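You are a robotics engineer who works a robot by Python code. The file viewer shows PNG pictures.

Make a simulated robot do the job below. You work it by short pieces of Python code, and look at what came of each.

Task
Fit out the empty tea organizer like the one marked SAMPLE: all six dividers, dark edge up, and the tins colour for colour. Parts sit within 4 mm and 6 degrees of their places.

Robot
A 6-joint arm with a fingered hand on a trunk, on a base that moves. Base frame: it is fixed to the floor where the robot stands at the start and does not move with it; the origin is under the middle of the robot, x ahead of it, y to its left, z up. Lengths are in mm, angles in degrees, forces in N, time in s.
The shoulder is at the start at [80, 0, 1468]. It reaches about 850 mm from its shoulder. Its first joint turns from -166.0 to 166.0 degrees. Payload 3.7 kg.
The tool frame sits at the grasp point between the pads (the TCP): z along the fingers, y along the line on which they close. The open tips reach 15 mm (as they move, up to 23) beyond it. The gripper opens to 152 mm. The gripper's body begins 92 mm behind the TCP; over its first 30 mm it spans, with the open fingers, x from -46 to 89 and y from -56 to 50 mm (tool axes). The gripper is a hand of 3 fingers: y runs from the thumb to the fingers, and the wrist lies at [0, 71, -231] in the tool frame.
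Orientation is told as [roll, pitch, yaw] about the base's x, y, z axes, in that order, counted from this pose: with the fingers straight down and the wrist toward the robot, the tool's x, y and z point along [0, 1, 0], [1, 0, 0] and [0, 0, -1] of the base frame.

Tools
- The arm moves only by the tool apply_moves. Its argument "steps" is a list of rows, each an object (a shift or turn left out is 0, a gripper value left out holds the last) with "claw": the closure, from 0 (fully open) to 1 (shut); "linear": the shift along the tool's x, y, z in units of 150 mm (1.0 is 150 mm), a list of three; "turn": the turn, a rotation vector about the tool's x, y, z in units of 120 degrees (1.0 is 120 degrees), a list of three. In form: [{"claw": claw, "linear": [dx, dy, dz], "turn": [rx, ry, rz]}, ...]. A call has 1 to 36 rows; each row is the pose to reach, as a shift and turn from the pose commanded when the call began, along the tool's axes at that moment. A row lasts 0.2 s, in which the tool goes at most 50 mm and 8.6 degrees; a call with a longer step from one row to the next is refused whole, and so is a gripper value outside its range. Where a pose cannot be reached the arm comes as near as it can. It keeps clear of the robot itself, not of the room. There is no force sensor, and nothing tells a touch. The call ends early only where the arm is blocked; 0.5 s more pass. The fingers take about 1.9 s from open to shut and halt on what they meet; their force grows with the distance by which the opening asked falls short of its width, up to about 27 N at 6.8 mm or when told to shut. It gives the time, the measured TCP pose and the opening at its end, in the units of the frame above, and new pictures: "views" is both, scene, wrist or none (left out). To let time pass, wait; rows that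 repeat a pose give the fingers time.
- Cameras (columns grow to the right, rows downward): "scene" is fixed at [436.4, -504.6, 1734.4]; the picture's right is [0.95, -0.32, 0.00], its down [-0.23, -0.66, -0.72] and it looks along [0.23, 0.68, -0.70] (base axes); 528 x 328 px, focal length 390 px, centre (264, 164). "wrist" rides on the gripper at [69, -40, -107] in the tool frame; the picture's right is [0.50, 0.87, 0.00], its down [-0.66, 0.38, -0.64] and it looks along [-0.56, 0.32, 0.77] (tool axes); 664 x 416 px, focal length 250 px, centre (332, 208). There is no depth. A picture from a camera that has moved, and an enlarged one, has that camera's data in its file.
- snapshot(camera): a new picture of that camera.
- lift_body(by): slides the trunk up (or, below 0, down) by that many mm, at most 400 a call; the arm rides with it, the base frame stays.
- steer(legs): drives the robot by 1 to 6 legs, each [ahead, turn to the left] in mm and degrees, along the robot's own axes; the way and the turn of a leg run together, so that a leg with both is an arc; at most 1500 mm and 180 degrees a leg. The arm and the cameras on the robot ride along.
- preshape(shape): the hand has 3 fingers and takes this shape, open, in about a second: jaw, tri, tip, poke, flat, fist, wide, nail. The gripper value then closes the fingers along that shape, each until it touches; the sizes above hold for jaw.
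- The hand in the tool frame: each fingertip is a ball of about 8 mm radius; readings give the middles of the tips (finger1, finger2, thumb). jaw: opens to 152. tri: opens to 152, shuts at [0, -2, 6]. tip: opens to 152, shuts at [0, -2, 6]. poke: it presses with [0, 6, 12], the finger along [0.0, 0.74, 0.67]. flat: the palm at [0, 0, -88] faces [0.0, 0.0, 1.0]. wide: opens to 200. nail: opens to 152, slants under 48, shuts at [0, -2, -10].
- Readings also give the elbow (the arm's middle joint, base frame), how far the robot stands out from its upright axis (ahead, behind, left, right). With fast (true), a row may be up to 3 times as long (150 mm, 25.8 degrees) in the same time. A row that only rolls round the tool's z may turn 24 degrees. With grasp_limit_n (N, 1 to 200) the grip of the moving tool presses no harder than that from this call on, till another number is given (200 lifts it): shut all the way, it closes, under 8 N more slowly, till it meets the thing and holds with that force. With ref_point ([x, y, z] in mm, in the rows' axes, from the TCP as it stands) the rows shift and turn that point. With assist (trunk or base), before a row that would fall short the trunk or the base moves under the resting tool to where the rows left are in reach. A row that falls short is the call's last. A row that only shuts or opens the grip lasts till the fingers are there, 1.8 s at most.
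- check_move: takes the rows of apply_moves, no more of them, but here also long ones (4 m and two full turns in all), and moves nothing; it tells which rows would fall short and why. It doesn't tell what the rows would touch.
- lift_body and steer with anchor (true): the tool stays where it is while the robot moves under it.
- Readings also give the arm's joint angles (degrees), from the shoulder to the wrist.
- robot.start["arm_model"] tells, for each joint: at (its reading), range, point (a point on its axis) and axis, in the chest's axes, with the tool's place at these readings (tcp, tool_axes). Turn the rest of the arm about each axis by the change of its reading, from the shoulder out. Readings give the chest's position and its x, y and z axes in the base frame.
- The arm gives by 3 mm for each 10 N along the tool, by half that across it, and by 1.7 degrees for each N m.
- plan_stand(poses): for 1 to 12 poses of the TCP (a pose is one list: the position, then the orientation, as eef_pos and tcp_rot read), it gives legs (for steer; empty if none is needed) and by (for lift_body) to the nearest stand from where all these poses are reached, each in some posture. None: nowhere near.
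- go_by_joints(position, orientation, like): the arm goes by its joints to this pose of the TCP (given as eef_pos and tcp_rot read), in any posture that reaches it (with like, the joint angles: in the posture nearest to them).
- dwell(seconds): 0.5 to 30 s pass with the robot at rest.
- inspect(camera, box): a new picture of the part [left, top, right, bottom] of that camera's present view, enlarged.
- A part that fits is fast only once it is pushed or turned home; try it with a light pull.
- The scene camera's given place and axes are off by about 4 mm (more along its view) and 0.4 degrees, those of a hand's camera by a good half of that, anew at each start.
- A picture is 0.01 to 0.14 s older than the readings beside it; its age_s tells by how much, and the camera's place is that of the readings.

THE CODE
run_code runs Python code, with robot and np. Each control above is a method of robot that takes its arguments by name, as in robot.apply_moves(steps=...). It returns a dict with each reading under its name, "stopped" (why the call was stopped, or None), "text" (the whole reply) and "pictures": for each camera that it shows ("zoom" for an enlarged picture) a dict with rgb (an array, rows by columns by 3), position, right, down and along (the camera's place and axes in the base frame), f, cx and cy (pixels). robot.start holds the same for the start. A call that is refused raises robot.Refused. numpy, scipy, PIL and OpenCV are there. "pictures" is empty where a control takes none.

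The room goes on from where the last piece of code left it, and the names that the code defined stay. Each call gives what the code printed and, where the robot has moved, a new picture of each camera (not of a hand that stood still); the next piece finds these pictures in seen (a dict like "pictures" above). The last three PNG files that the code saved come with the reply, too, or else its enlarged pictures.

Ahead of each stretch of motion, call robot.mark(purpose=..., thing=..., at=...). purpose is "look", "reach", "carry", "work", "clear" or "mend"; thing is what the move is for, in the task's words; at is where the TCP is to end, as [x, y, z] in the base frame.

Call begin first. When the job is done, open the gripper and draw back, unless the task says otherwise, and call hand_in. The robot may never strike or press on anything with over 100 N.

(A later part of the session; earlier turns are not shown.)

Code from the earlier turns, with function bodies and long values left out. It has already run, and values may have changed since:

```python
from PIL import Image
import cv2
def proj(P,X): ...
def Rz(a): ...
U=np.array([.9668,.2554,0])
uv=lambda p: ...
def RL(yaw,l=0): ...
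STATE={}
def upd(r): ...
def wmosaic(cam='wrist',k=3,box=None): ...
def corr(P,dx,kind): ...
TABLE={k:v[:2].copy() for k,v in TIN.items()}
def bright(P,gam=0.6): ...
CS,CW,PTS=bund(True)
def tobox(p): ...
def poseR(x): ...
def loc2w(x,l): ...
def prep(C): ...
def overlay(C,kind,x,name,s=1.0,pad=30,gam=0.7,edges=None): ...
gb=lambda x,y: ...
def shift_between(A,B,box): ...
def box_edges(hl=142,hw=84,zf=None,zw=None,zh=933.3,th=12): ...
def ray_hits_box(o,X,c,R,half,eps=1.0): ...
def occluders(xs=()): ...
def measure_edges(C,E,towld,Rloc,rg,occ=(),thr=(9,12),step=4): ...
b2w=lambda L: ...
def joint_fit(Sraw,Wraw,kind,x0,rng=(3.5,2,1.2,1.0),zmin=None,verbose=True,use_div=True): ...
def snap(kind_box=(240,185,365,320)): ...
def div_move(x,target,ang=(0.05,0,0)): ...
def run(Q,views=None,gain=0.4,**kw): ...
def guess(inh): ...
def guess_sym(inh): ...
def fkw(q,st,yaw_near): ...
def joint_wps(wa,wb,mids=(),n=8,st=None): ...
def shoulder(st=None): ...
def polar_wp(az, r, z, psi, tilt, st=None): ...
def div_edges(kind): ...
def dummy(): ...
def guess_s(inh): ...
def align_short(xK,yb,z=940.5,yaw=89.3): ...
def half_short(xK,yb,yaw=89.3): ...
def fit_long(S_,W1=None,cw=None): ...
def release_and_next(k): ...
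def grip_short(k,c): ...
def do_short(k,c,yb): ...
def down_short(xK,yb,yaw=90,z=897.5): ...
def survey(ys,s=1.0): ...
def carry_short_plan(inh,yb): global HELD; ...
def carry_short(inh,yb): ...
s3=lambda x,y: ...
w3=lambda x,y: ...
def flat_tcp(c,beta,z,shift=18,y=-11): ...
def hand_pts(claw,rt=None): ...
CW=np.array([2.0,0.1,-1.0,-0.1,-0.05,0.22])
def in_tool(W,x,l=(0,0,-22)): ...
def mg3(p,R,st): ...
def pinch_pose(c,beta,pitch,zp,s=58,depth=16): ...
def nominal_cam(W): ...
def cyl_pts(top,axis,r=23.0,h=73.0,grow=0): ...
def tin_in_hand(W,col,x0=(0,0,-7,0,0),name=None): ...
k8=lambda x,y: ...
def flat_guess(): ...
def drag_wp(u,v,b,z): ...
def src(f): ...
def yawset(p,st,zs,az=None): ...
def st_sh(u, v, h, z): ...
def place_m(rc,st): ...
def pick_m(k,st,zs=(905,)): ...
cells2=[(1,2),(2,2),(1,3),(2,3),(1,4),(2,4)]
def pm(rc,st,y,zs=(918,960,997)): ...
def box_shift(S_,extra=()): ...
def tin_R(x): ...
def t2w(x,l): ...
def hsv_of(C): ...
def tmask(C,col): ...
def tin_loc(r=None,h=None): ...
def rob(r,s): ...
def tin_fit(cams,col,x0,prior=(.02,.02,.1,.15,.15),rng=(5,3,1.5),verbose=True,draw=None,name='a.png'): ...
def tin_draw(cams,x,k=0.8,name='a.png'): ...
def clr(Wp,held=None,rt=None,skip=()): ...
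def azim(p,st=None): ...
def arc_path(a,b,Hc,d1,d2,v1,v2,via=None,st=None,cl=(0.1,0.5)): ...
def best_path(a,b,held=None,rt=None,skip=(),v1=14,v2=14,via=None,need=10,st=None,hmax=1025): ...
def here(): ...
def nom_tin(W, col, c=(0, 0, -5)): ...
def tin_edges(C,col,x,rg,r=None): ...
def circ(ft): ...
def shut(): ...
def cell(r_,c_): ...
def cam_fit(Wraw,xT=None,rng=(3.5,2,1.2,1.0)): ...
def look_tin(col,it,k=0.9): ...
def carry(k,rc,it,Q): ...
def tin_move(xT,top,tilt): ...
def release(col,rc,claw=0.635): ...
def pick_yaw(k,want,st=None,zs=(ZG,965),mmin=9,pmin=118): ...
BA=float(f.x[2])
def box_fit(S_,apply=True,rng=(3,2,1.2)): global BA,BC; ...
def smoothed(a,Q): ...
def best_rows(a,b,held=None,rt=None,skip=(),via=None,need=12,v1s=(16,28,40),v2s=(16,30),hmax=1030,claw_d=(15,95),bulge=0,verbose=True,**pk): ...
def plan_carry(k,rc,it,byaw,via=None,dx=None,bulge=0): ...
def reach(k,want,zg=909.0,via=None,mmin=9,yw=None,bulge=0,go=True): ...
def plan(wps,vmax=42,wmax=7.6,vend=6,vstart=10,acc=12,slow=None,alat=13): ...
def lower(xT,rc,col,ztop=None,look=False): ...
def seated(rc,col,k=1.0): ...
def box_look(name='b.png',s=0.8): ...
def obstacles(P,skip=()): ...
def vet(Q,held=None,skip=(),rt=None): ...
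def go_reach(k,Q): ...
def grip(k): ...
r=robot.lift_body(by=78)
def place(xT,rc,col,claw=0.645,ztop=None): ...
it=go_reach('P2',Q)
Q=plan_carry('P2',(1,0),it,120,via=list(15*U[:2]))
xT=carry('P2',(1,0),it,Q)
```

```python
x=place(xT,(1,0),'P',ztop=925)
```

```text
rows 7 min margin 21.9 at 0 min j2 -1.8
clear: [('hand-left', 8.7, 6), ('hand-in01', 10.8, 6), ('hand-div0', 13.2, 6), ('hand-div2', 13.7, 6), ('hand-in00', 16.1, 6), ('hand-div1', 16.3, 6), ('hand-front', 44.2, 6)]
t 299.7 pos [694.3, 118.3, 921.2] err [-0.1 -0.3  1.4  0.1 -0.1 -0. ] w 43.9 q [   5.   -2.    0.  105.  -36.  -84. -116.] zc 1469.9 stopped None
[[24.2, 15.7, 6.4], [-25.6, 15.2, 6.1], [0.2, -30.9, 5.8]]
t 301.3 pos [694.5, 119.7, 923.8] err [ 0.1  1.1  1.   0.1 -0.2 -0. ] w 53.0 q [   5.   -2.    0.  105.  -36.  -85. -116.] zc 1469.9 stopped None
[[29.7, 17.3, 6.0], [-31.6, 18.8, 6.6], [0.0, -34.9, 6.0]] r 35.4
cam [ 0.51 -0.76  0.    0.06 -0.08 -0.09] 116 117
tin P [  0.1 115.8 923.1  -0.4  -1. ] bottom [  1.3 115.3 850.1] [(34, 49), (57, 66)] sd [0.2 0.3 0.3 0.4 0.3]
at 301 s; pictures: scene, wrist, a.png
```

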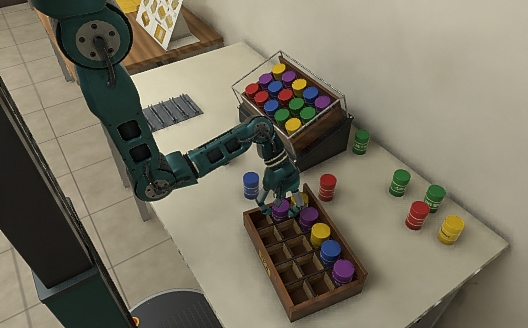

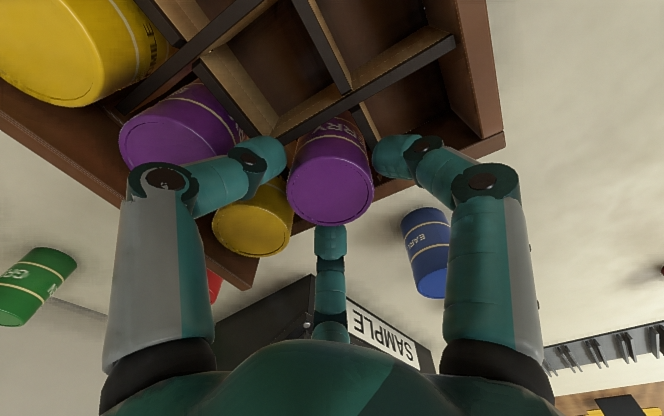

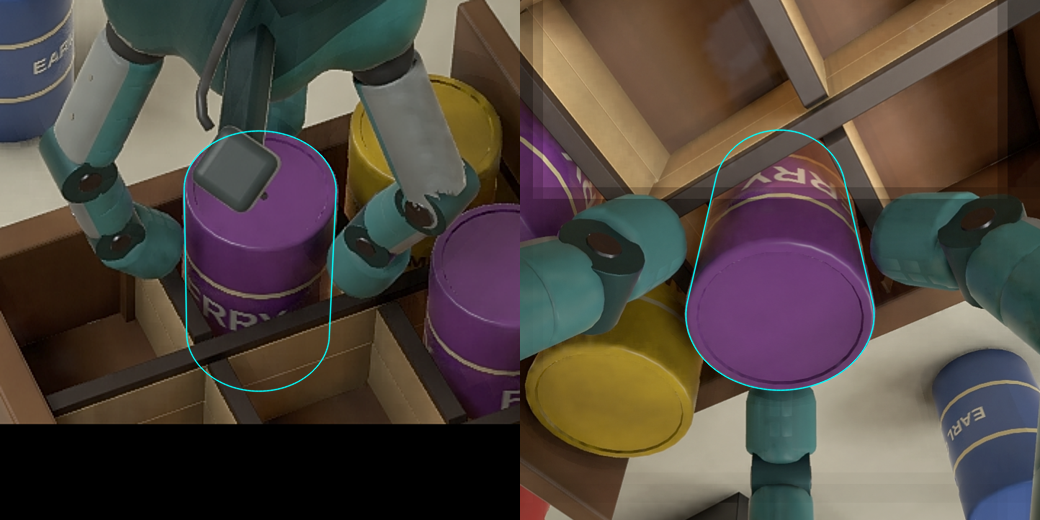

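```python
Q=reach('B2',BA+105,zg=908,go=False)
it=go_reach('B2',Q); box_look()
Q=plan_carry('B2',(1,1),it,105)
xT=carry('B2',(1,1),it,Q)
```

```text
B2 yaw 142 psi 118 margin 17.2 clear 53.7
path [952, 35, 110, 16, 26] 192
rows 10 min margin 21.4 at 5 min j2 -2.5
mast 21.4 ends [('in10', 2.4), ('B2', 7.5), ('in01', 8.8), ('left', 11.7)] way [('in10', 11.6), ('B2', 16.2), ('in00', 22.3)]
check: every row is in reach
t 303.7 pos [653.7, 254.1, 908.1] err [ 0.4  1.   0.1 -0.2 -0.1  0.4] w 63.5 q [ -22.   -2.    0.  102.  -39.  -88. -108.] zc 1469.9 stopped None
before [ 3.  -0.9 -4.8] [ 7.7 -2.1]
shut 305.0 44.9 [[25.0, 15.0, 6.0], [-27.0, 15.3, 5.7], [0.0, -29.9, 6.3]] centre [-1.1  0.1] r 30.0 [653.7, 254.0, 908.3]
box [702.5   3.1] 3.99 change [-0.02  0.01  0.  ] from start [11.1  4.5] -2.8 271 275
(0, 0) Y [0.7 1.6]; (0, 1) P [-0.4  2.3]; (0, 2) Y [2.1 0.8]; (0, 3) B [-0.9  2.4]; (0, 4) P [-1.3  0.8]; (1, 0) P [ 0.1 -0.3]; 
path [1005, 130, 110, 14, 30] 284
rows 12 min margin 11.1 at 5 min j2 -2.2
mast 11.1 ends [('in10', 11.0), ('in01', 11.2), ('div2', 13.9), ('div0', 13.9)] way [('in10', 12.8), ('in01', 19.5), ('in00', 25.0)]
check: every row is in reach
t 307.9 pos [697.0, 59.7, 969.8] err [-0.6 -0.8 -3.9  0.2  0.1 -0.4] w 44.5 q [  15.    3.    0.  111.  -37.  -96. -120.] zc 1469.9 stopped None
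[[25.4, 13.8, 6.3], [-26.0, 14.9, 5.2], [-0.1, -29.5, 6.2]] [-0.6 -0. ] 29.5
cam [ 0.27 -0.5  -1.76  0.06  0.17  0.05] 196 201
tin B [ -1.   56.7 976.7   1.4   0.2] bottom [ -1.3  58.4 903.7] [(88, 94)] sd [0.3 0.2 0.2 0.2 0.2]
tin B [ -0.3  57.3 976.    0.9   0.7] bottom [ -1.1  58.4 903. ] [(79, 86), (87, 92)] sd [0.2 0.2 0.2 0.2 0.2]
at 308 s; pictures: scene, wrist, b.png, a.png
```

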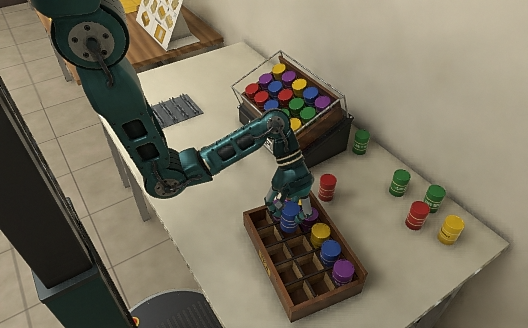

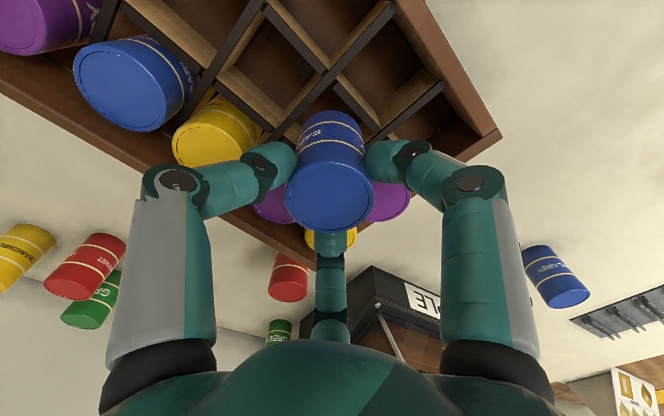

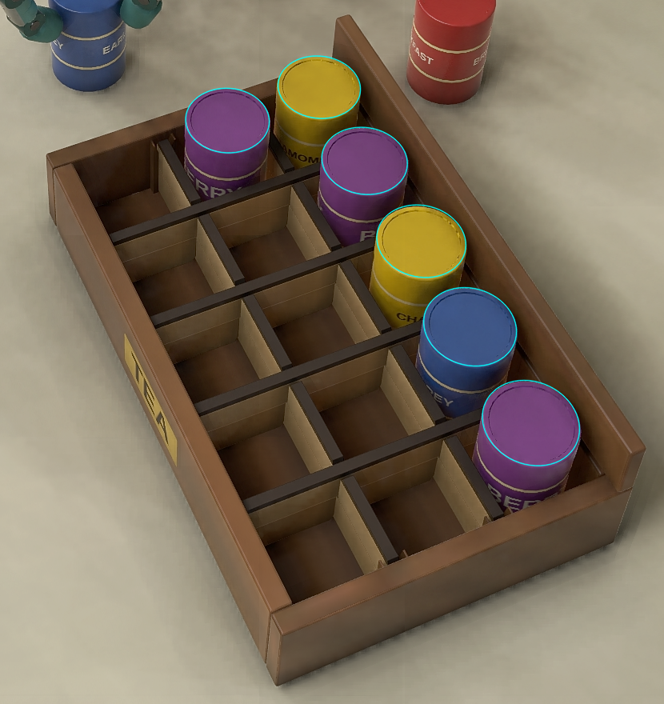

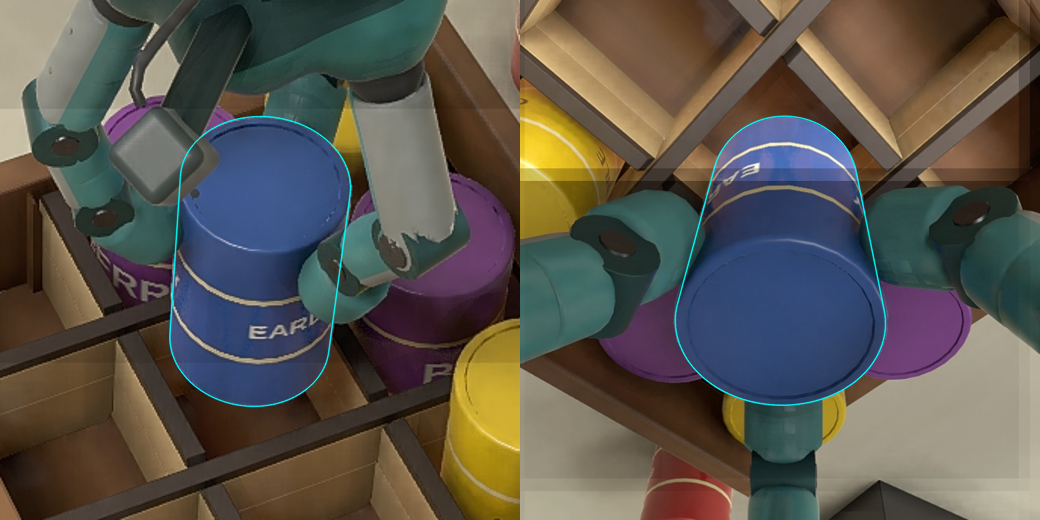

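```python
x=place(xT,(1,1),'B',ztop=925)
```

```text
rows 6 min margin 19.6 at 0 min j2 1.2
clear: [('hand-in01', 6.0, 5), ('hand-in10', 7.1, 5), ('hand-in00', 11.9, 5), ('hand-div0', 14.4, 5), ('hand-div3', 14.6, 5), ('hand-div2', 14.9, 5), ('hand-div1', 15.1, 5)]
t 309.6 pos [699.6, 60.8, 920.8] err [ 1.6  0.3  0.   0.2 -0.1  0.1] w 44.1 q [  14.    1.    0.  101.  -38.  -88. -112.] zc 1469.9 stopped None
[[25.4, 13.8, 6.3], [-26.0, 14.5, 5.5], [-0.1, -29.5, 6.2]]
t 311.2 pos [698.7, 60.8, 924.5] err [ 0.7  0.3  0.7  0.2 -0.2  0.1] w 52.9 q [  14.    1.    0.  102.  -38.  -88. -113.] zc 1469.9 stopped None
[[30.6, 16.8, 6.9], [-30.1, 16.7, 6.2], [0.3, -35.0, 6.5]] r 34.8
cam [-0.18 -0.59 -0.38  0.06  0.07  0.11] 161 161
tin B [ -0.7  55.5 924.    0.   -0.1] bottom [ -0.6  55.5 851. ] [(35, 46), (50, 53)] sd [0.2 0.2 0.3 0.4 0.3]
at 311 s; pictures: scene, wrist, a.png
```

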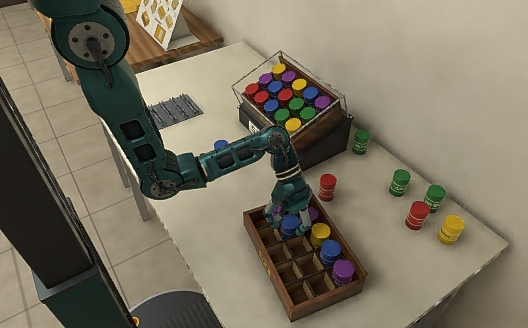

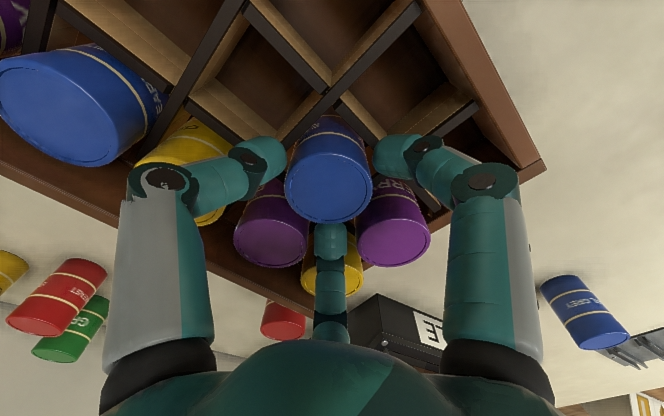

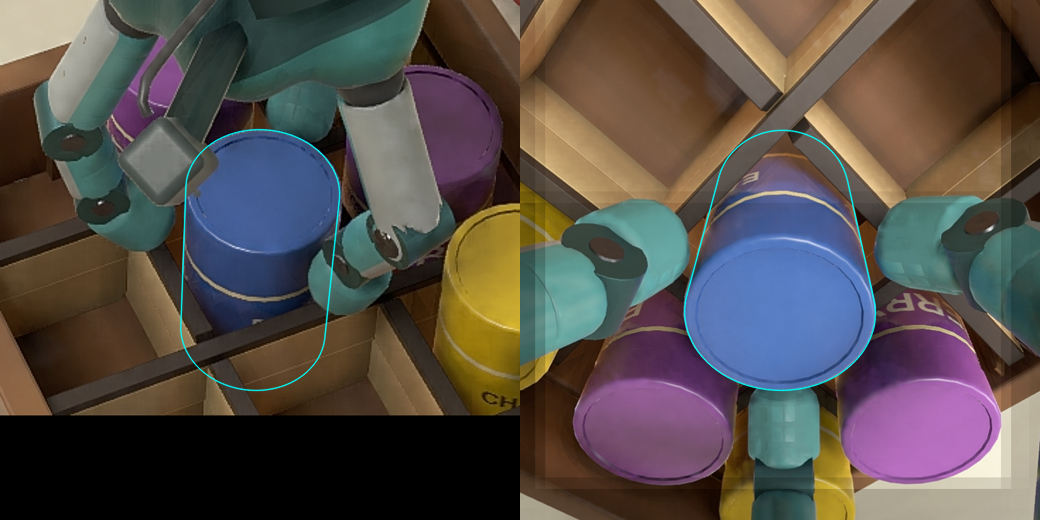

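```python
def place_m(rc,st,ys=(95,100,105,110,115)):
    return max((min(mg3(np.r_[cell(*rc),z],RL(y+BA),st) for z in (918,1003)),y) for y in ys)
def pick_best(k,u_,v_,h_=0):
    out=[]
    for z in (1400,1370,1340,1310):
        st=st_sh(u_,v_,h_,z); p=TABLE[k]; az=azim(p,st); out.append((round(max(mg3(np.r_[p,908],RL(az+ψ),st) for ψ in (130,145,155,165))),z))
    return next((o for o in out if o[0]>=8),max(out))
for u_ in (480,500,520,540):
    for v_ in (-20,0,20,40):
        a=[place_m(rc,st_sh(u_,v_,0,1476)) for rc in cells2]; b=[pick_best(k,u_,v_) for k in ('R3','G1','G2','G3','Y3')]
        print(u_,v_,[int(x[0]) for x in a],b)
```

```text
480 -20 [10, -8, 18, 5, 25, 18] [(15, 1400), (11, 1340), (15, 1370), (-99, 1400), (-99, 1400)]
480 0 [13, -4, 22, 13, 26, 21] [(11, 1400), (12, 1340), (14, 1370), (-99, 1400), (-99, 1400)]
480 20 [16, 0, 24, 17, 27, 21] [(14, 1370), (13, 1340), (10, 1370), (-99, 1400), (-99, 1400)]
480 40 [19, 8, 26, 19, 27, 20] [(13, 1340), (13, 1340), (13, 1340), (-99, 1400), (-99, 1400)]
500 -20 [4, -14, 14, 4, 23, 16] [(26, 1400), (14, 1370), (19, 1400), (-4, 1310), (0, 1310)]
500 0 [7, -9, 20, 12, 26, 19] [(21, 1400), (15, 1370), (15, 1400), (-99, 1400), (-99, 1400)]
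500 20 [11, -1, 22, 15, 26, 18] [(14, 1400), (8, 1400), (15, 1400), (-99, 1400), (-99, 1400)]
500 40 [17, 6, 25, 18, 25, 17] [(9, 1400), (8, 1400), (9, 1400), (-99, 1400), (-99, 1400)]
520 -20 [-1, -20, 12, 4, 21, 15] [(31, 1400), (18, 1400), (26, 1400), (9, 1340), (9, 1340)]
520 0 [2, -12, 18, 11, 24, 16] [(27, 1400), (19, 1400), (26, 1400), (11, 1310), (8, 1310)]
520 20 [7, -3, 20, 14, 23, 15] [(25, 1400), (20, 1400), (24, 1400), (1, 1310), (-99, 1400)]
520 40 [14, 5, 23, 16, 22, 13] [(19, 1400), (20, 1400), (20, 1400), (-99, 1400), (-99, 1400)]
540 -20 [-7, -21, 9, 4, 19, 14] [(35, 1400), (26, 1400), (35, 1400), (14, 1370), (14, 1370)]
540 0 [-3, -11, 16, 10, 22, 12] [(35, 1400), (27, 1400), (33, 1400), (8, 1370), (13, 1340)]
540 20 [4, -2, 18, 12, 20, 11] [(30, 1400), (27, 1400), (30, 1400), (11, 1340), (12, 1310)]
540 40 [12, 5, 21, 15, 19, 10] [(26, 1400), (28, 1400), (27, 1400), (12, 1310), (-2, 1310)]
at 311 s; pictures: none, as the robot has not moved
```

```python
Q=reach('R2',BA+105,zg=908,go=False); print(np.array([np.r_[tobox(q[:3]),q[3]] for q in Q]).round(0))
it=go_reach('R2',Q); box_look()
Q=plan_carry('R2',(1,2),it,105)
xT=carry('R2',(1,2),it,Q)
```

```text
R2 yaw 123 psi 118 margin 27.2 clear 12.5
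path [968, 130, 110, 16, 26] 261
rows 11 min margin 21.6 at 3 min j2 1.6
mast 21.6 ends [('in11', 1.9), ('in01', 5.8), ('in10', 7.1), ('R2', 7.5)] way [('hiback', 13.1), ('in11', 14.1), ('in00', 17.4)]
check: every row is in reach
[[ -0.  58. 936. 109.]
 [  6.  61. 950. 110.]
 [ 23.  71. 959. 112.]
 [ 49.  86. 965. 114.]
 [ 82. 105. 968. 117.]
 [117. 125. 967. 120.]
 [144. 142. 960. 122.]
 [164. 153. 950. 123.]
 [172. 157. 935. 123.]
 [172. 157. 918. 123.]
 [172. 157. 908. 123.]]
t 313.7 pos [864.1, 172.7, 910.4] err [ 1.1  0.6  2.4  0.1  0.  -0.2] w 62.9 q [   2.   32.    0.   53.  -39.  -73. -103.] zc 1469.9 stopped None
before [ 1.8 -0.8 -4.3] [ 0.3 -0.3]
shut 315.3 42.4 [[25.3, 15.2, 6.3], [-24.4, 14.1, 6.1], [-0.1, -30.5, 5.8]] centre [ 0.8 -1.1] r 29.4 [863.6, 172.6, 910.0]
box [702.5   3. ] 3.99 change [ 0.   -0.01 -0.  ] from start [11.1  4.5] -2.8 271 275
(0, 0) Y [0.7 1.6]; (0, 1) P [-0.4  2.3]; (0, 2) Y [2.1 0.7]; (0, 3) B [-0.9  2.4]; (0, 4) P [-1.3  0.8]; (1, 0) P [ 0.1 -0.3]; (1, 1) B [-0.1 -1.3]; 
path [1016, 70, 110, 14, 30] 336
rows 14 min margin 17.2 at 8 min j2 4.6
mast 17.2 ends [('in11', 10.1), ('hiback', 13.0), ('in02', 13.4), ('div3', 13.9)] way [('hiback', 13.0), ('in11', 17.6), ('in02', 17.9)]
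check: every row is in reach
t 318.6 pos [703.5, 5.0, 974.4] err [0.5 0.7 0.2 0.2 0.  0.1] w 42.4 q [  25.    5.    0.  109.  -34.  -91. -127.] zc 1469.9 stopped None
[[25.3, 15.2, 6.3], [-24.4, 14.1, 6.1], [-0.1, -30.5, 5.8]] [ 0.8 -1.1] 29.4
cam [ 0.67 -0.57  0.04 -0.04  0.01 -0.11] 230 236
tin R [ -0.2  -1.1 977.8   0.7  -0.3] bottom [  0.2  -0.2 904.8] [(92, 100)] sd [0.2 0.2 0.2 0.2 0.2]
tin R [  0.5  -0.6 977.2   0.3   0.2] bottom [  0.2  -0.2 904.2] [(71, 76), (92, 101)] sd [0.2 0.2 0.2 0.2 0.2]
at 319 s; pictures: scene, wrist, b.png, a.png
```

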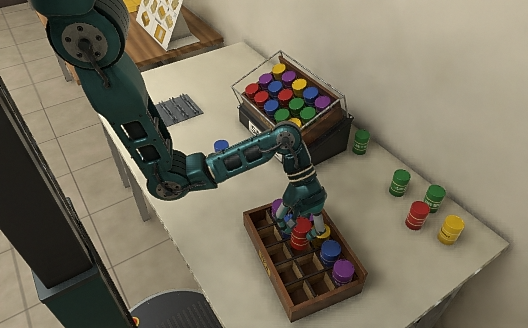

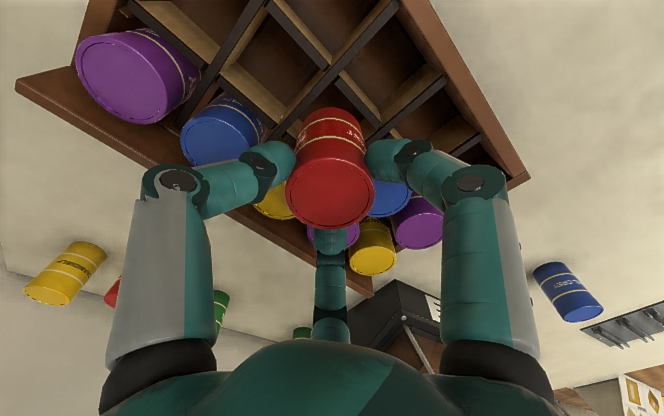

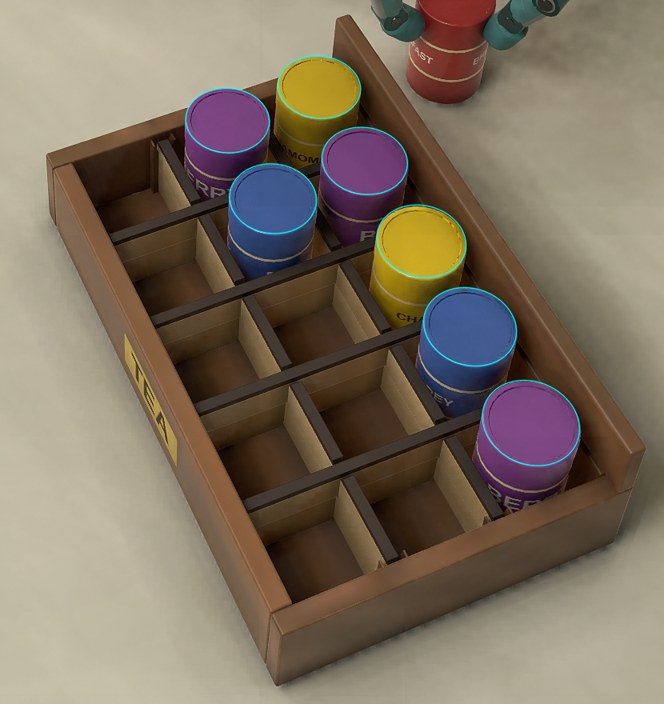

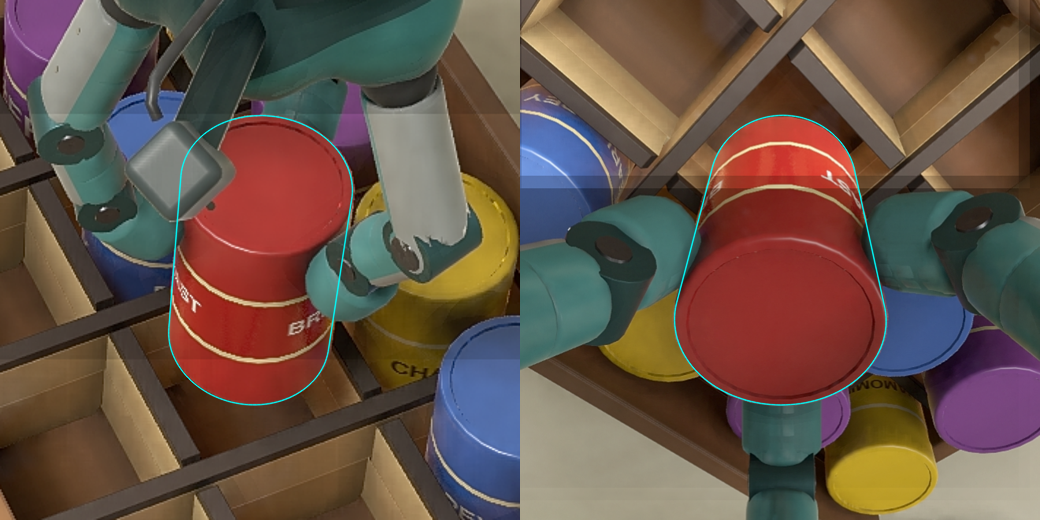

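```python
x=place(xT,(1,2),'R',ztop=925)
```

```text
rows 6 min margin 24.9 at 0 min j2 3.0
clear: [('hand-in11', 5.4, 5), ('hand-in02', 9.5, 5), ('hand-in01', 10.2, 5), ('hand-div0', 15.8, 5), ('hand-div5', 15.8, 5), ('hand-div3', 15.9, 5), ('hand-div1', 16.2, 5)]
t 320.3 pos [703.0, 4.2, 922.8] err [-0.  -0.8  0.7  0.1 -0.   0. ] w 42.6 q [  25.    3.    0.  100.  -35.  -82. -121.] zc 1469.9 stopped None
[[25.3, 15.2, 6.3], [-24.4, 14.1, 6.1], [-0.1, -30.5, 5.8]]
t 321.8 pos [702.6, 4.4, 925.1] err [-0.4 -0.6  0.   0.1 -0.1  0.2] w 51.9 q [  25.    3.    0.  100.  -35.  -82. -121.] zc 1469.9 stopped None
[[31.2, 18.1, 6.8], [-29.6, 16.4, 6.1], [-0.6, -35.3, 5.7]] r 35.1
cam [ 0.82  0.39 -0.32  0.    0.   -0.1 ] 188 191
tin R [  0.4   0.9 922.6  -0.1  -0.9] bottom [  1.6   0.8 849.6] [(33, 39), (67, 91)] sd [0.2 0.2 0.3 0.3 0.2]
at 322 s; pictures: scene, wrist, a.png
```

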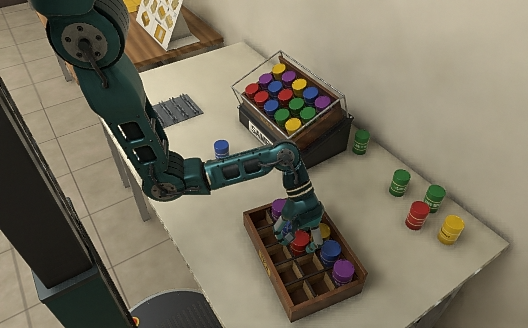

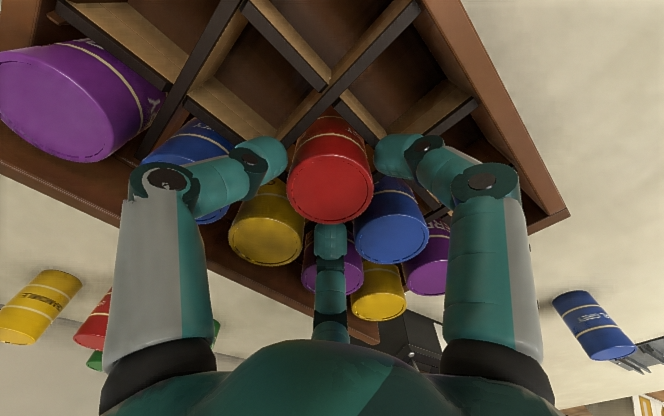

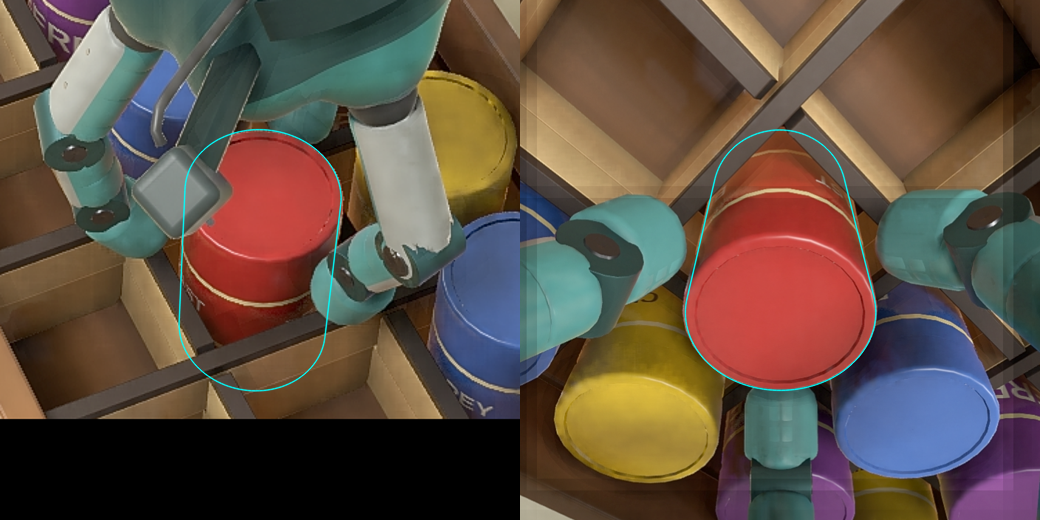

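```python
Q=reach('B1',BA+105,zg=907.5,go=False)
it=go_reach('B1',Q); box_look()
Q=plan_carry('B1',(2,2),it,106)
xT=carry('B1',(2,2),it,Q)
```

```text
B1 yaw 169 psi 118 margin 20.7 clear 51.1
path [955, 35, 110, 16, 26] 480
rows 17 min margin 21.3 at 10 min j2 -4.5
mast 21.3 ends [('in12', 0.9), ('in11', 5.9), ('B1', 7.5), ('in01', 7.9)] way [('in12', 13.8), ('in11', 14.3), ('B1', 15.6)]
check: every row is in reach
t 325.6 pos [608.3, 422.8, 905.7] err [ 1.   0.  -1.8 -0.2  0.  -0.1] w 63.0 q [ -46.    9.    0.   88.  -38.  -84. -108.] zc 1469.9 stopped None
before [ 1.7  0.9 -8. ] [0.4 0.1]
shut 327.3 42.7 [[26.9, 16.4, 5.1], [-24.7, 14.3, 6.4], [-0.3, -28.1, 5.4]] centre [1.7 1.3] r 29.4 [608.2, 422.6, 905.6]
box [702.5   3.1] 3.99 change [-0.    0.01  0.  ] from start [11.1  4.5] -2.8 271 275
(0, 0) Y [0.7 1.6]; (0, 1) P [-0.4  2.3]; (0, 2) Y [2.1 0.7]; (0, 3) B [-0.9  2.4]; (0, 4) P [-1.3  0.8]; (1, 0) P [ 0.2 -0.3]; (1, 1) B [-0.1 -1.4]; (1, 2) R [0.4 1. ]; 
path [992, 130, 110, 14, 30] 493
rows 17 min margin 15.5 at 5 min j2 -9.1
mast 15.5 ends [('front', 9.2), ('in12', 11.8), ('in11', 13.3), ('div3', 13.9)] way [('in11', 13.3), ('in10', 15.4), ('in12', 15.6)]
check: every row is in reach
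t 331.2 pos [646.6, -3.3, 971.2] err [-0.2 -1.7  0.7 -0.1 -0.2  0.2] w 42.7 q [  28.   -5.    0.  119.  -32.  -89. -130.] zc 1469.9 stopped None
[[26.9, 16.4, 5.1], [-24.7, 14.3, 6.4], [-0.3, -28.1, 5.4]] [1.7 1.3] 29.4
cam [ 0.62 -1.03  0.45 -0.06 -0.25 -0.18] 201 211
tin B [-60.4  -2.4 979.5   0.3  -1. ] bottom [-59.1  -2.1 906.5] [(79, 80)] sd [0.2 0.3 0.2 0.2 0.2]
tin B [-60.2  -2.2 979.3  -0.1  -1.1] bottom [-58.8  -2.2 906.3] [(54, 65), (79, 79)] sd [0.2 0.2 0.2 0.2 0.2]
at 331 s; pictures: scene, wrist, b.png, a.png
```

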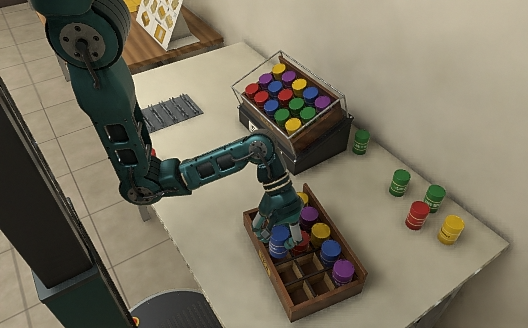

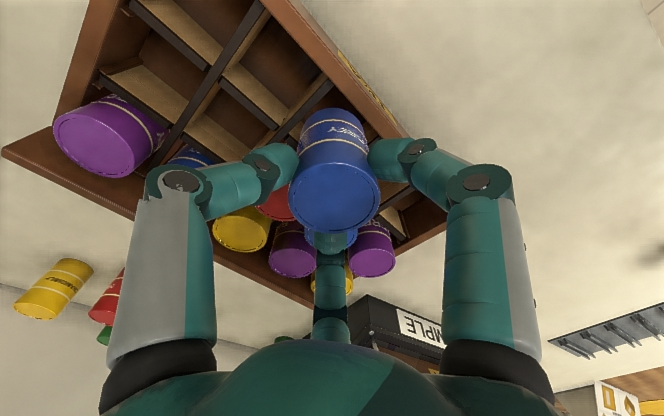

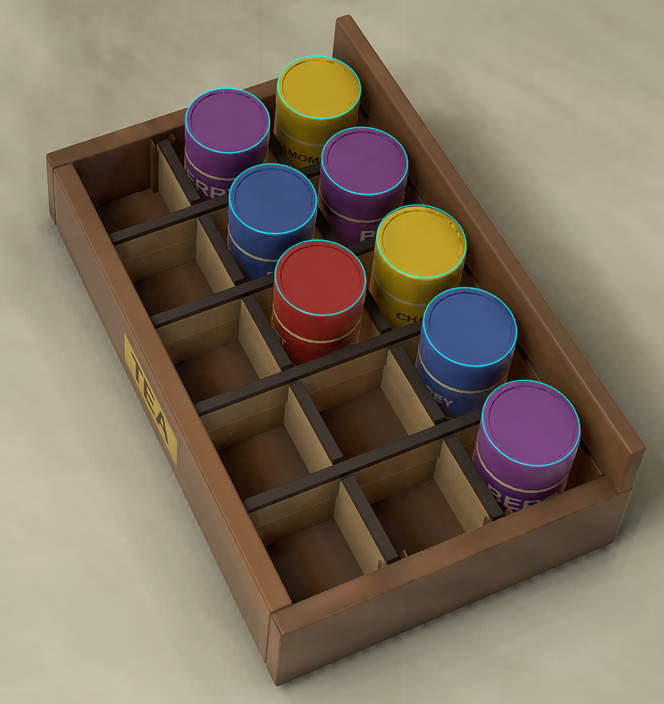

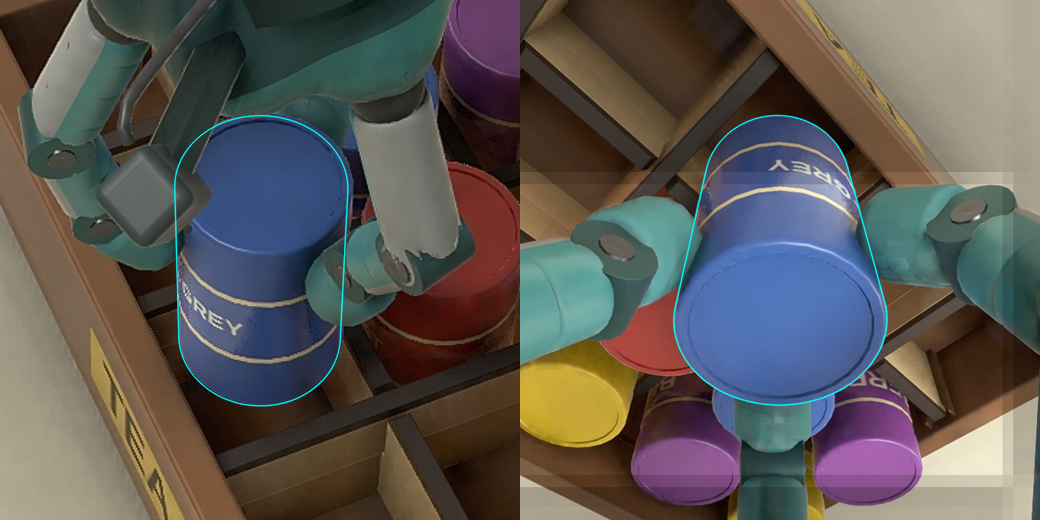

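```python
x=place(xT,(2,2),'B',ztop=925.5)
```

```text
rows 7 min margin 26.1 at 0 min j2 -5.7
clear: [('hand-in11', 4.5, 6), ('hand-in12', 5.1, 6), ('hand-front', 6.0, 6), ('hand-div0', 10.6, 6), ('hand-div5', 10.7, 6), ('hand-div3', 10.8, 6), ('hand-div4', 47.9, 6)]
t 333.1 pos [648.5, 1.4, 917.7] err [ 0.   1.5  0.7 -0.1 -0.3  0.1] w 43.2 q [  28.   -6.    0.  108.  -33.  -80. -124.] zc 1469.9 stopped None
[[27.3, 16.0, 5.0], [-24.7, 14.3, 6.4], [-0.3, -28.1, 5.4]]
t 334.7 pos [649.2, 0.7, 919.6] err [ 0.7  0.8 -0.4 -0.  -0.4  0.1] w 51.5 q [  28.   -6.    0.  109.  -33.  -80. -124.] zc 1469.9 stopped None
[[29.9, 17.0, 5.7], [-29.3, 16.8, 7.3], [0.0, -33.2, 5.9]] r 33.8
cam [ 0.12 -1.05 -1.43 -0.03 -0.1  -0.18] 153 161
tin B [-56.9   1.9 922.3  -0.3  -0.5] bottom [-56.2   1.6 849.3] [(17, 27), (38, 58)] sd [0.2 0.2 0.3 0.4 0.3]
at 335 s; pictures: scene, wrist, a.png
```

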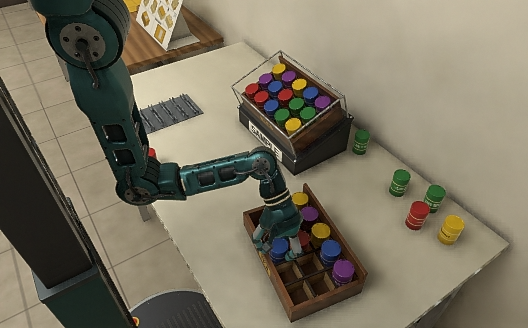

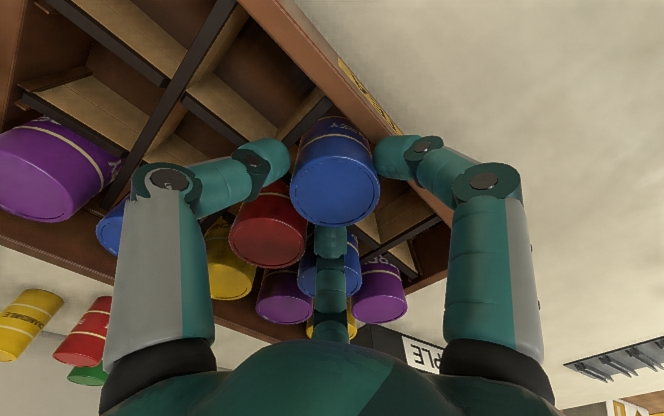

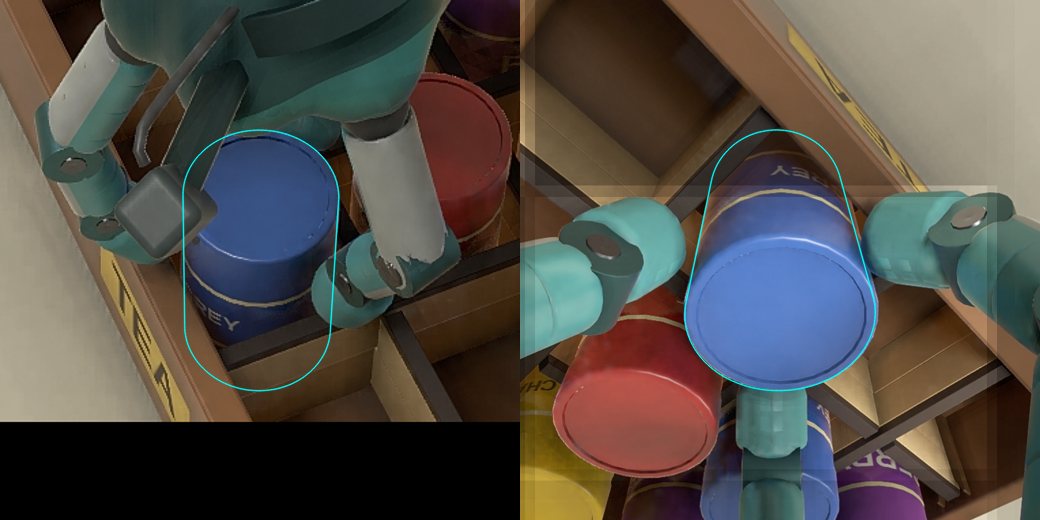

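```python
Q=reach('R1',BA+135,zg=908.5,via=list(55*U[:2]),go=False); print(np.array([np.r_[tobox(q[:3]),q[3]] for q in Q[:5]]).round(0))
it=go_reach('R1',Q); box_look()
Q=plan_carry('R1',(2,1),it,133,via=list(70*U[:2]))
xT=carry('R1',(2,1),it,Q)
```

```text
R1 yaw 206 psi 118 margin 18.2 clear 53.7
path [955, 35, 110, 16, 26] 601
rows 21 min margin 19.7 at 14 min j2 -15.9
mast 3.6 ends [('in22', -0.8), ('in11', 2.3), ('in12', 5.1), ('R1', 7.5)] way [('in22', 11.9), ('in11', 15.1), ('R1', 15.2)]
check: every row is in reach
[[-54.   1. 932. 110.]
 [-54.   6. 946. 110.]
 [-55.  24. 954. 113.]
 [-58.  51. 955. 117.]
 [-63.  87. 955. 122.]]
t 339.3 pos [381.5, 464.2, 910.0] err [ 0.8  2.7  1.5 -0.   0.1  0.1] w 64.0 q [ -85.    2.    0.   98.  -38.  -87. -109.] zc 1469.9 stopped None
before [ 3.7  1.6 -4.3] [0.4 0.2]
shut 340.7 43.8 [[26.3, 15.4, 6.9], [-25.6, 14.8, 4.6], [-0.7, -27.7, 5.9]] centre [0.5 1.6] r 29.3 [381.7, 464.4, 908.5]
box [702.5   3.1] 3.98 change [-0.02  0.01 -0.01] from start [11.1  4.5] -2.8 271 275
(0, 0) Y [0.7 1.6]; (0, 1) P [-0.4  2.3]; (0, 2) Y [2.1 0.8]; (0, 3) B [-0.9  2.4]; (0, 4) P [-1.3  0.8]; (1, 0) P [ 0.1 -0.3]; (1, 1) B [2.  0.5]; (1, 2) R [0.5 1. ]; (2, 2) B [0.6 2.1]; 
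path [1001, 130, 110, 14, 16] 569
rows 18 min margin 14.8 at 10 min j2 -11.5
mast 11.6 ends [('front', 9.1), ('in22', 9.2), ('in11', 12.9), ('in10', 13.5)] way [('in10', 13.5), ('in11', 14.9), ('in22', 24.9)]
check: every row is in reach
t 344.8 pos [642.8, 55.6, 972.3] err [ 0.5 -0.6 -1.9 -0.1  0.2  0. ] w 43.8 q [  20.  -11.    0.  125.  -24.  -82. -146.] zc 1469.9 stopped None
[[26.3, 15.4, 6.9], [-25.6, 14.8, 4.6], [-0.7, -27.7, 5.9]] [0.5 1.6] 29.3
cam [ 2.22 -0.4  -0.08 -0.03  0.    0.01] 70 73
tin R [-56.6  58.3 975.8  -0.4   1.4] bottom [-58.5  57.7 902.8] [(79, 90)] sd [0.2 0.4 0.3 0.3 0.2]
tin R [-56.6  58.2 975.9  -0.2   1.6] bottom [-58.6  57.9 902.9] [(53, 65), (79, 92)] sd [0.1 0.3 0.2 0.2 0.1]
at 345 s; pictures: scene, wrist, b.png, a.png
```

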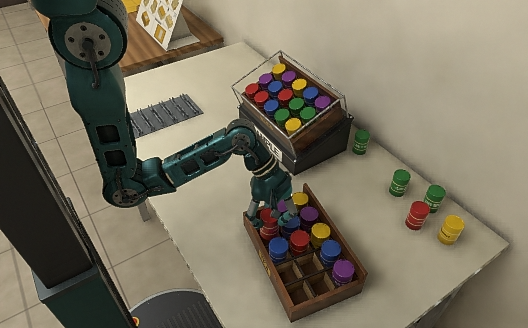

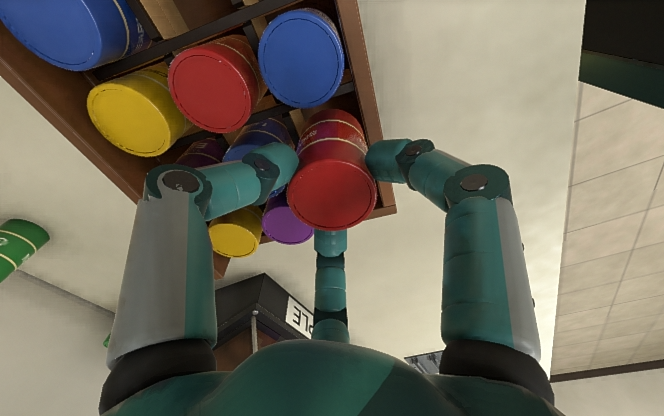

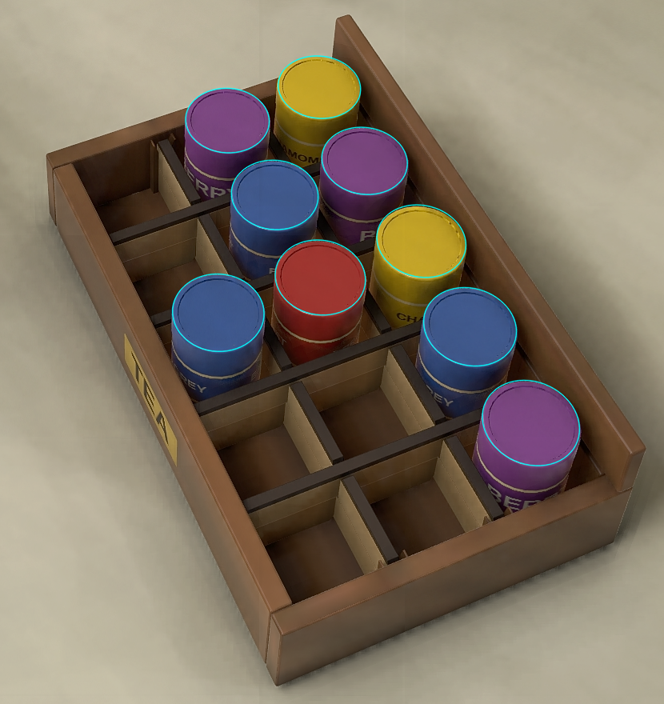

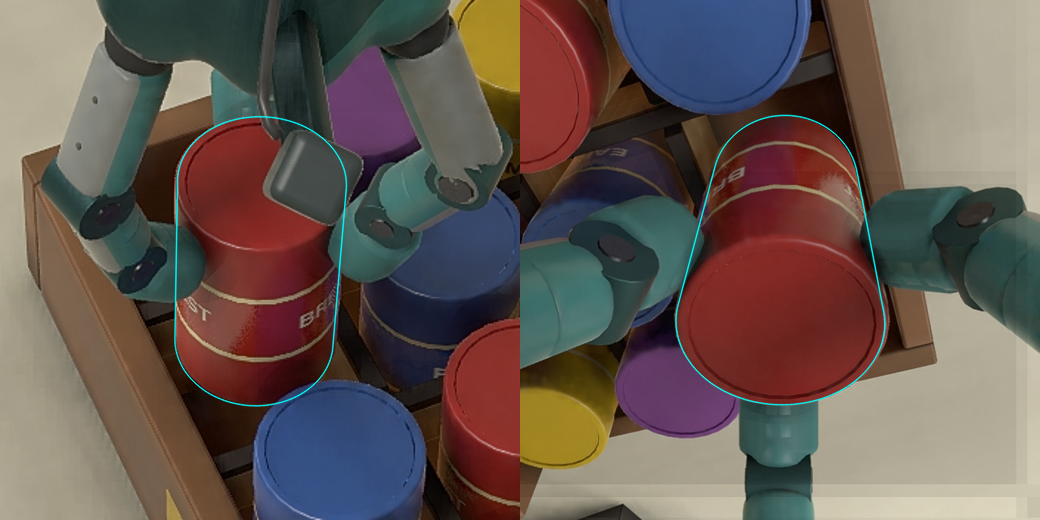

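```python
x=place(xT,(2,1),'R',ztop=926.5,claw=0.65)
```

```text
rows 7 min margin 21.7 at 0 min j2 -13.3
clear: [('hand-in22', 4.6, 6), ('hand-in12', 10.4, 6), ('hand-in11', 11.0, 6), ('hand-front', 12.1, 6), ('hand-div2', 17.7, 6), ('hand-div3', 18.2, 6), ('hand-div0', 18.4, 6)]
t 346.7 pos [640.8, 54.8, 923.8] err [-1.  -1.  -0.1 -0.2 -0.  -0.2] w 43.8 q [  21.  -13.    0.  116.  -24.  -70. -141.] zc 1469.9 stopped None
[[26.3, 15.4, 6.9], [-25.6, 14.8, 4.6], [-0.7, -27.7, 5.9]]
t 348.2 pos [641.5, 56.4, 925.6] err [-0.3  0.6 -1.3 -0.2 -0.  -0.2] w 52.2 q [  21.  -13.    0.  117.  -24.  -71. -141.] zc 1469.9 stopped None
[[29.9, 17.2, 5.8], [-30.8, 17.5, 5.8], [-0.4, -33.8, 5.4]] r 34.6
cam [ 2.91 -0.32  0.66 -0.09  0.11 -0.12] 80 81
tin R [-56.4  59.  921.5  -0.1   1. ] bottom [-57.6  58.9 848.6] [(24, 28), (56, 63)] sd [0.1 0.3 0.3 0.3 0.2]
at 348 s; pictures: scene, wrist, a.png
```

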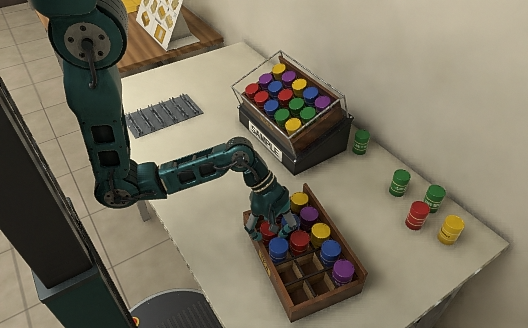

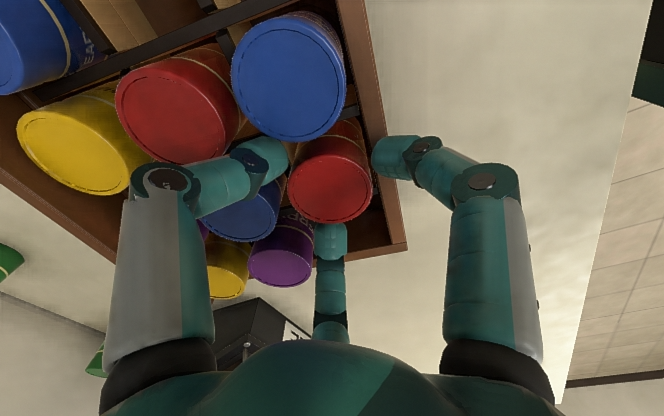

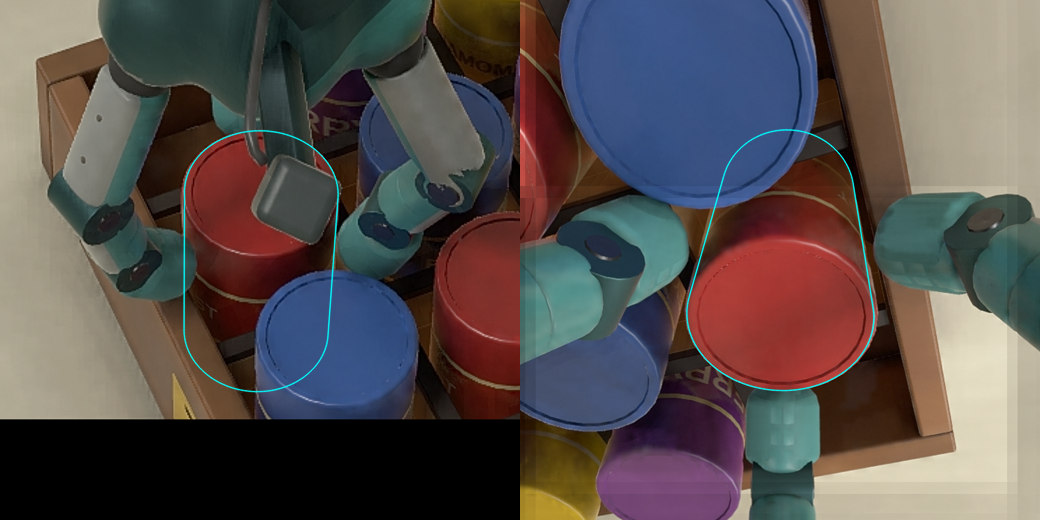

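```python
S_=robot.snapshot(camera='scene')['pictures']['scene']; Sc=corr(S_,CS,'scene'); W1=wmosaic(); Wc=corr(W1,CW,'wrist')
x,y,h=STATE['r']['robot x, y, heading']; print(x,y,h,uv(np.r_[x,y,0]))
im=cv2.resize(bright(S_,.5)['rgb'][:, :264],None,fx=3,fy=3,interpolation=cv2.INTER_CUBIC); iw=cv2.resize(bright(W1,.5)['rgb'],None,fx=.5,fy=.5)
for (a_,b_),colr in (((-60,-75),(255,0,0)),((-60,75),(255,128,0)),((-90,-75),(0,255,255)),((-90,75),(0,128,255))):
    P_=np.array([np.r_[x,y,0]+Rz(h)@np.array([a_,b_,z]) for z in (500,839,1000)])
    q=proj(Sc,P_)*3; cv2.polylines(im,[q.astype(np.int32)],False,colr,1,cv2.LINE_AA); cv2.circle(im,tuple(q[1].astype(int)),4,colr,1)
    P_=np.array([np.r_[x,y,0]+Rz(h)@np.array([a_,b_,z]) for z in (300,600,800)])
    q=proj(Wc,P_)*.5; cv2.polylines(iw,[q.astype(np.int32)],False,colr,1,cv2.LINE_AA)
Image.fromarray(im).save('a.png'); Image.fromarray(iw).save('b.png')
```

```text
294.4 105.3 14.7 [311.52  26.61   0.  ]
at 348 s; pictures: a.png, b.png
```

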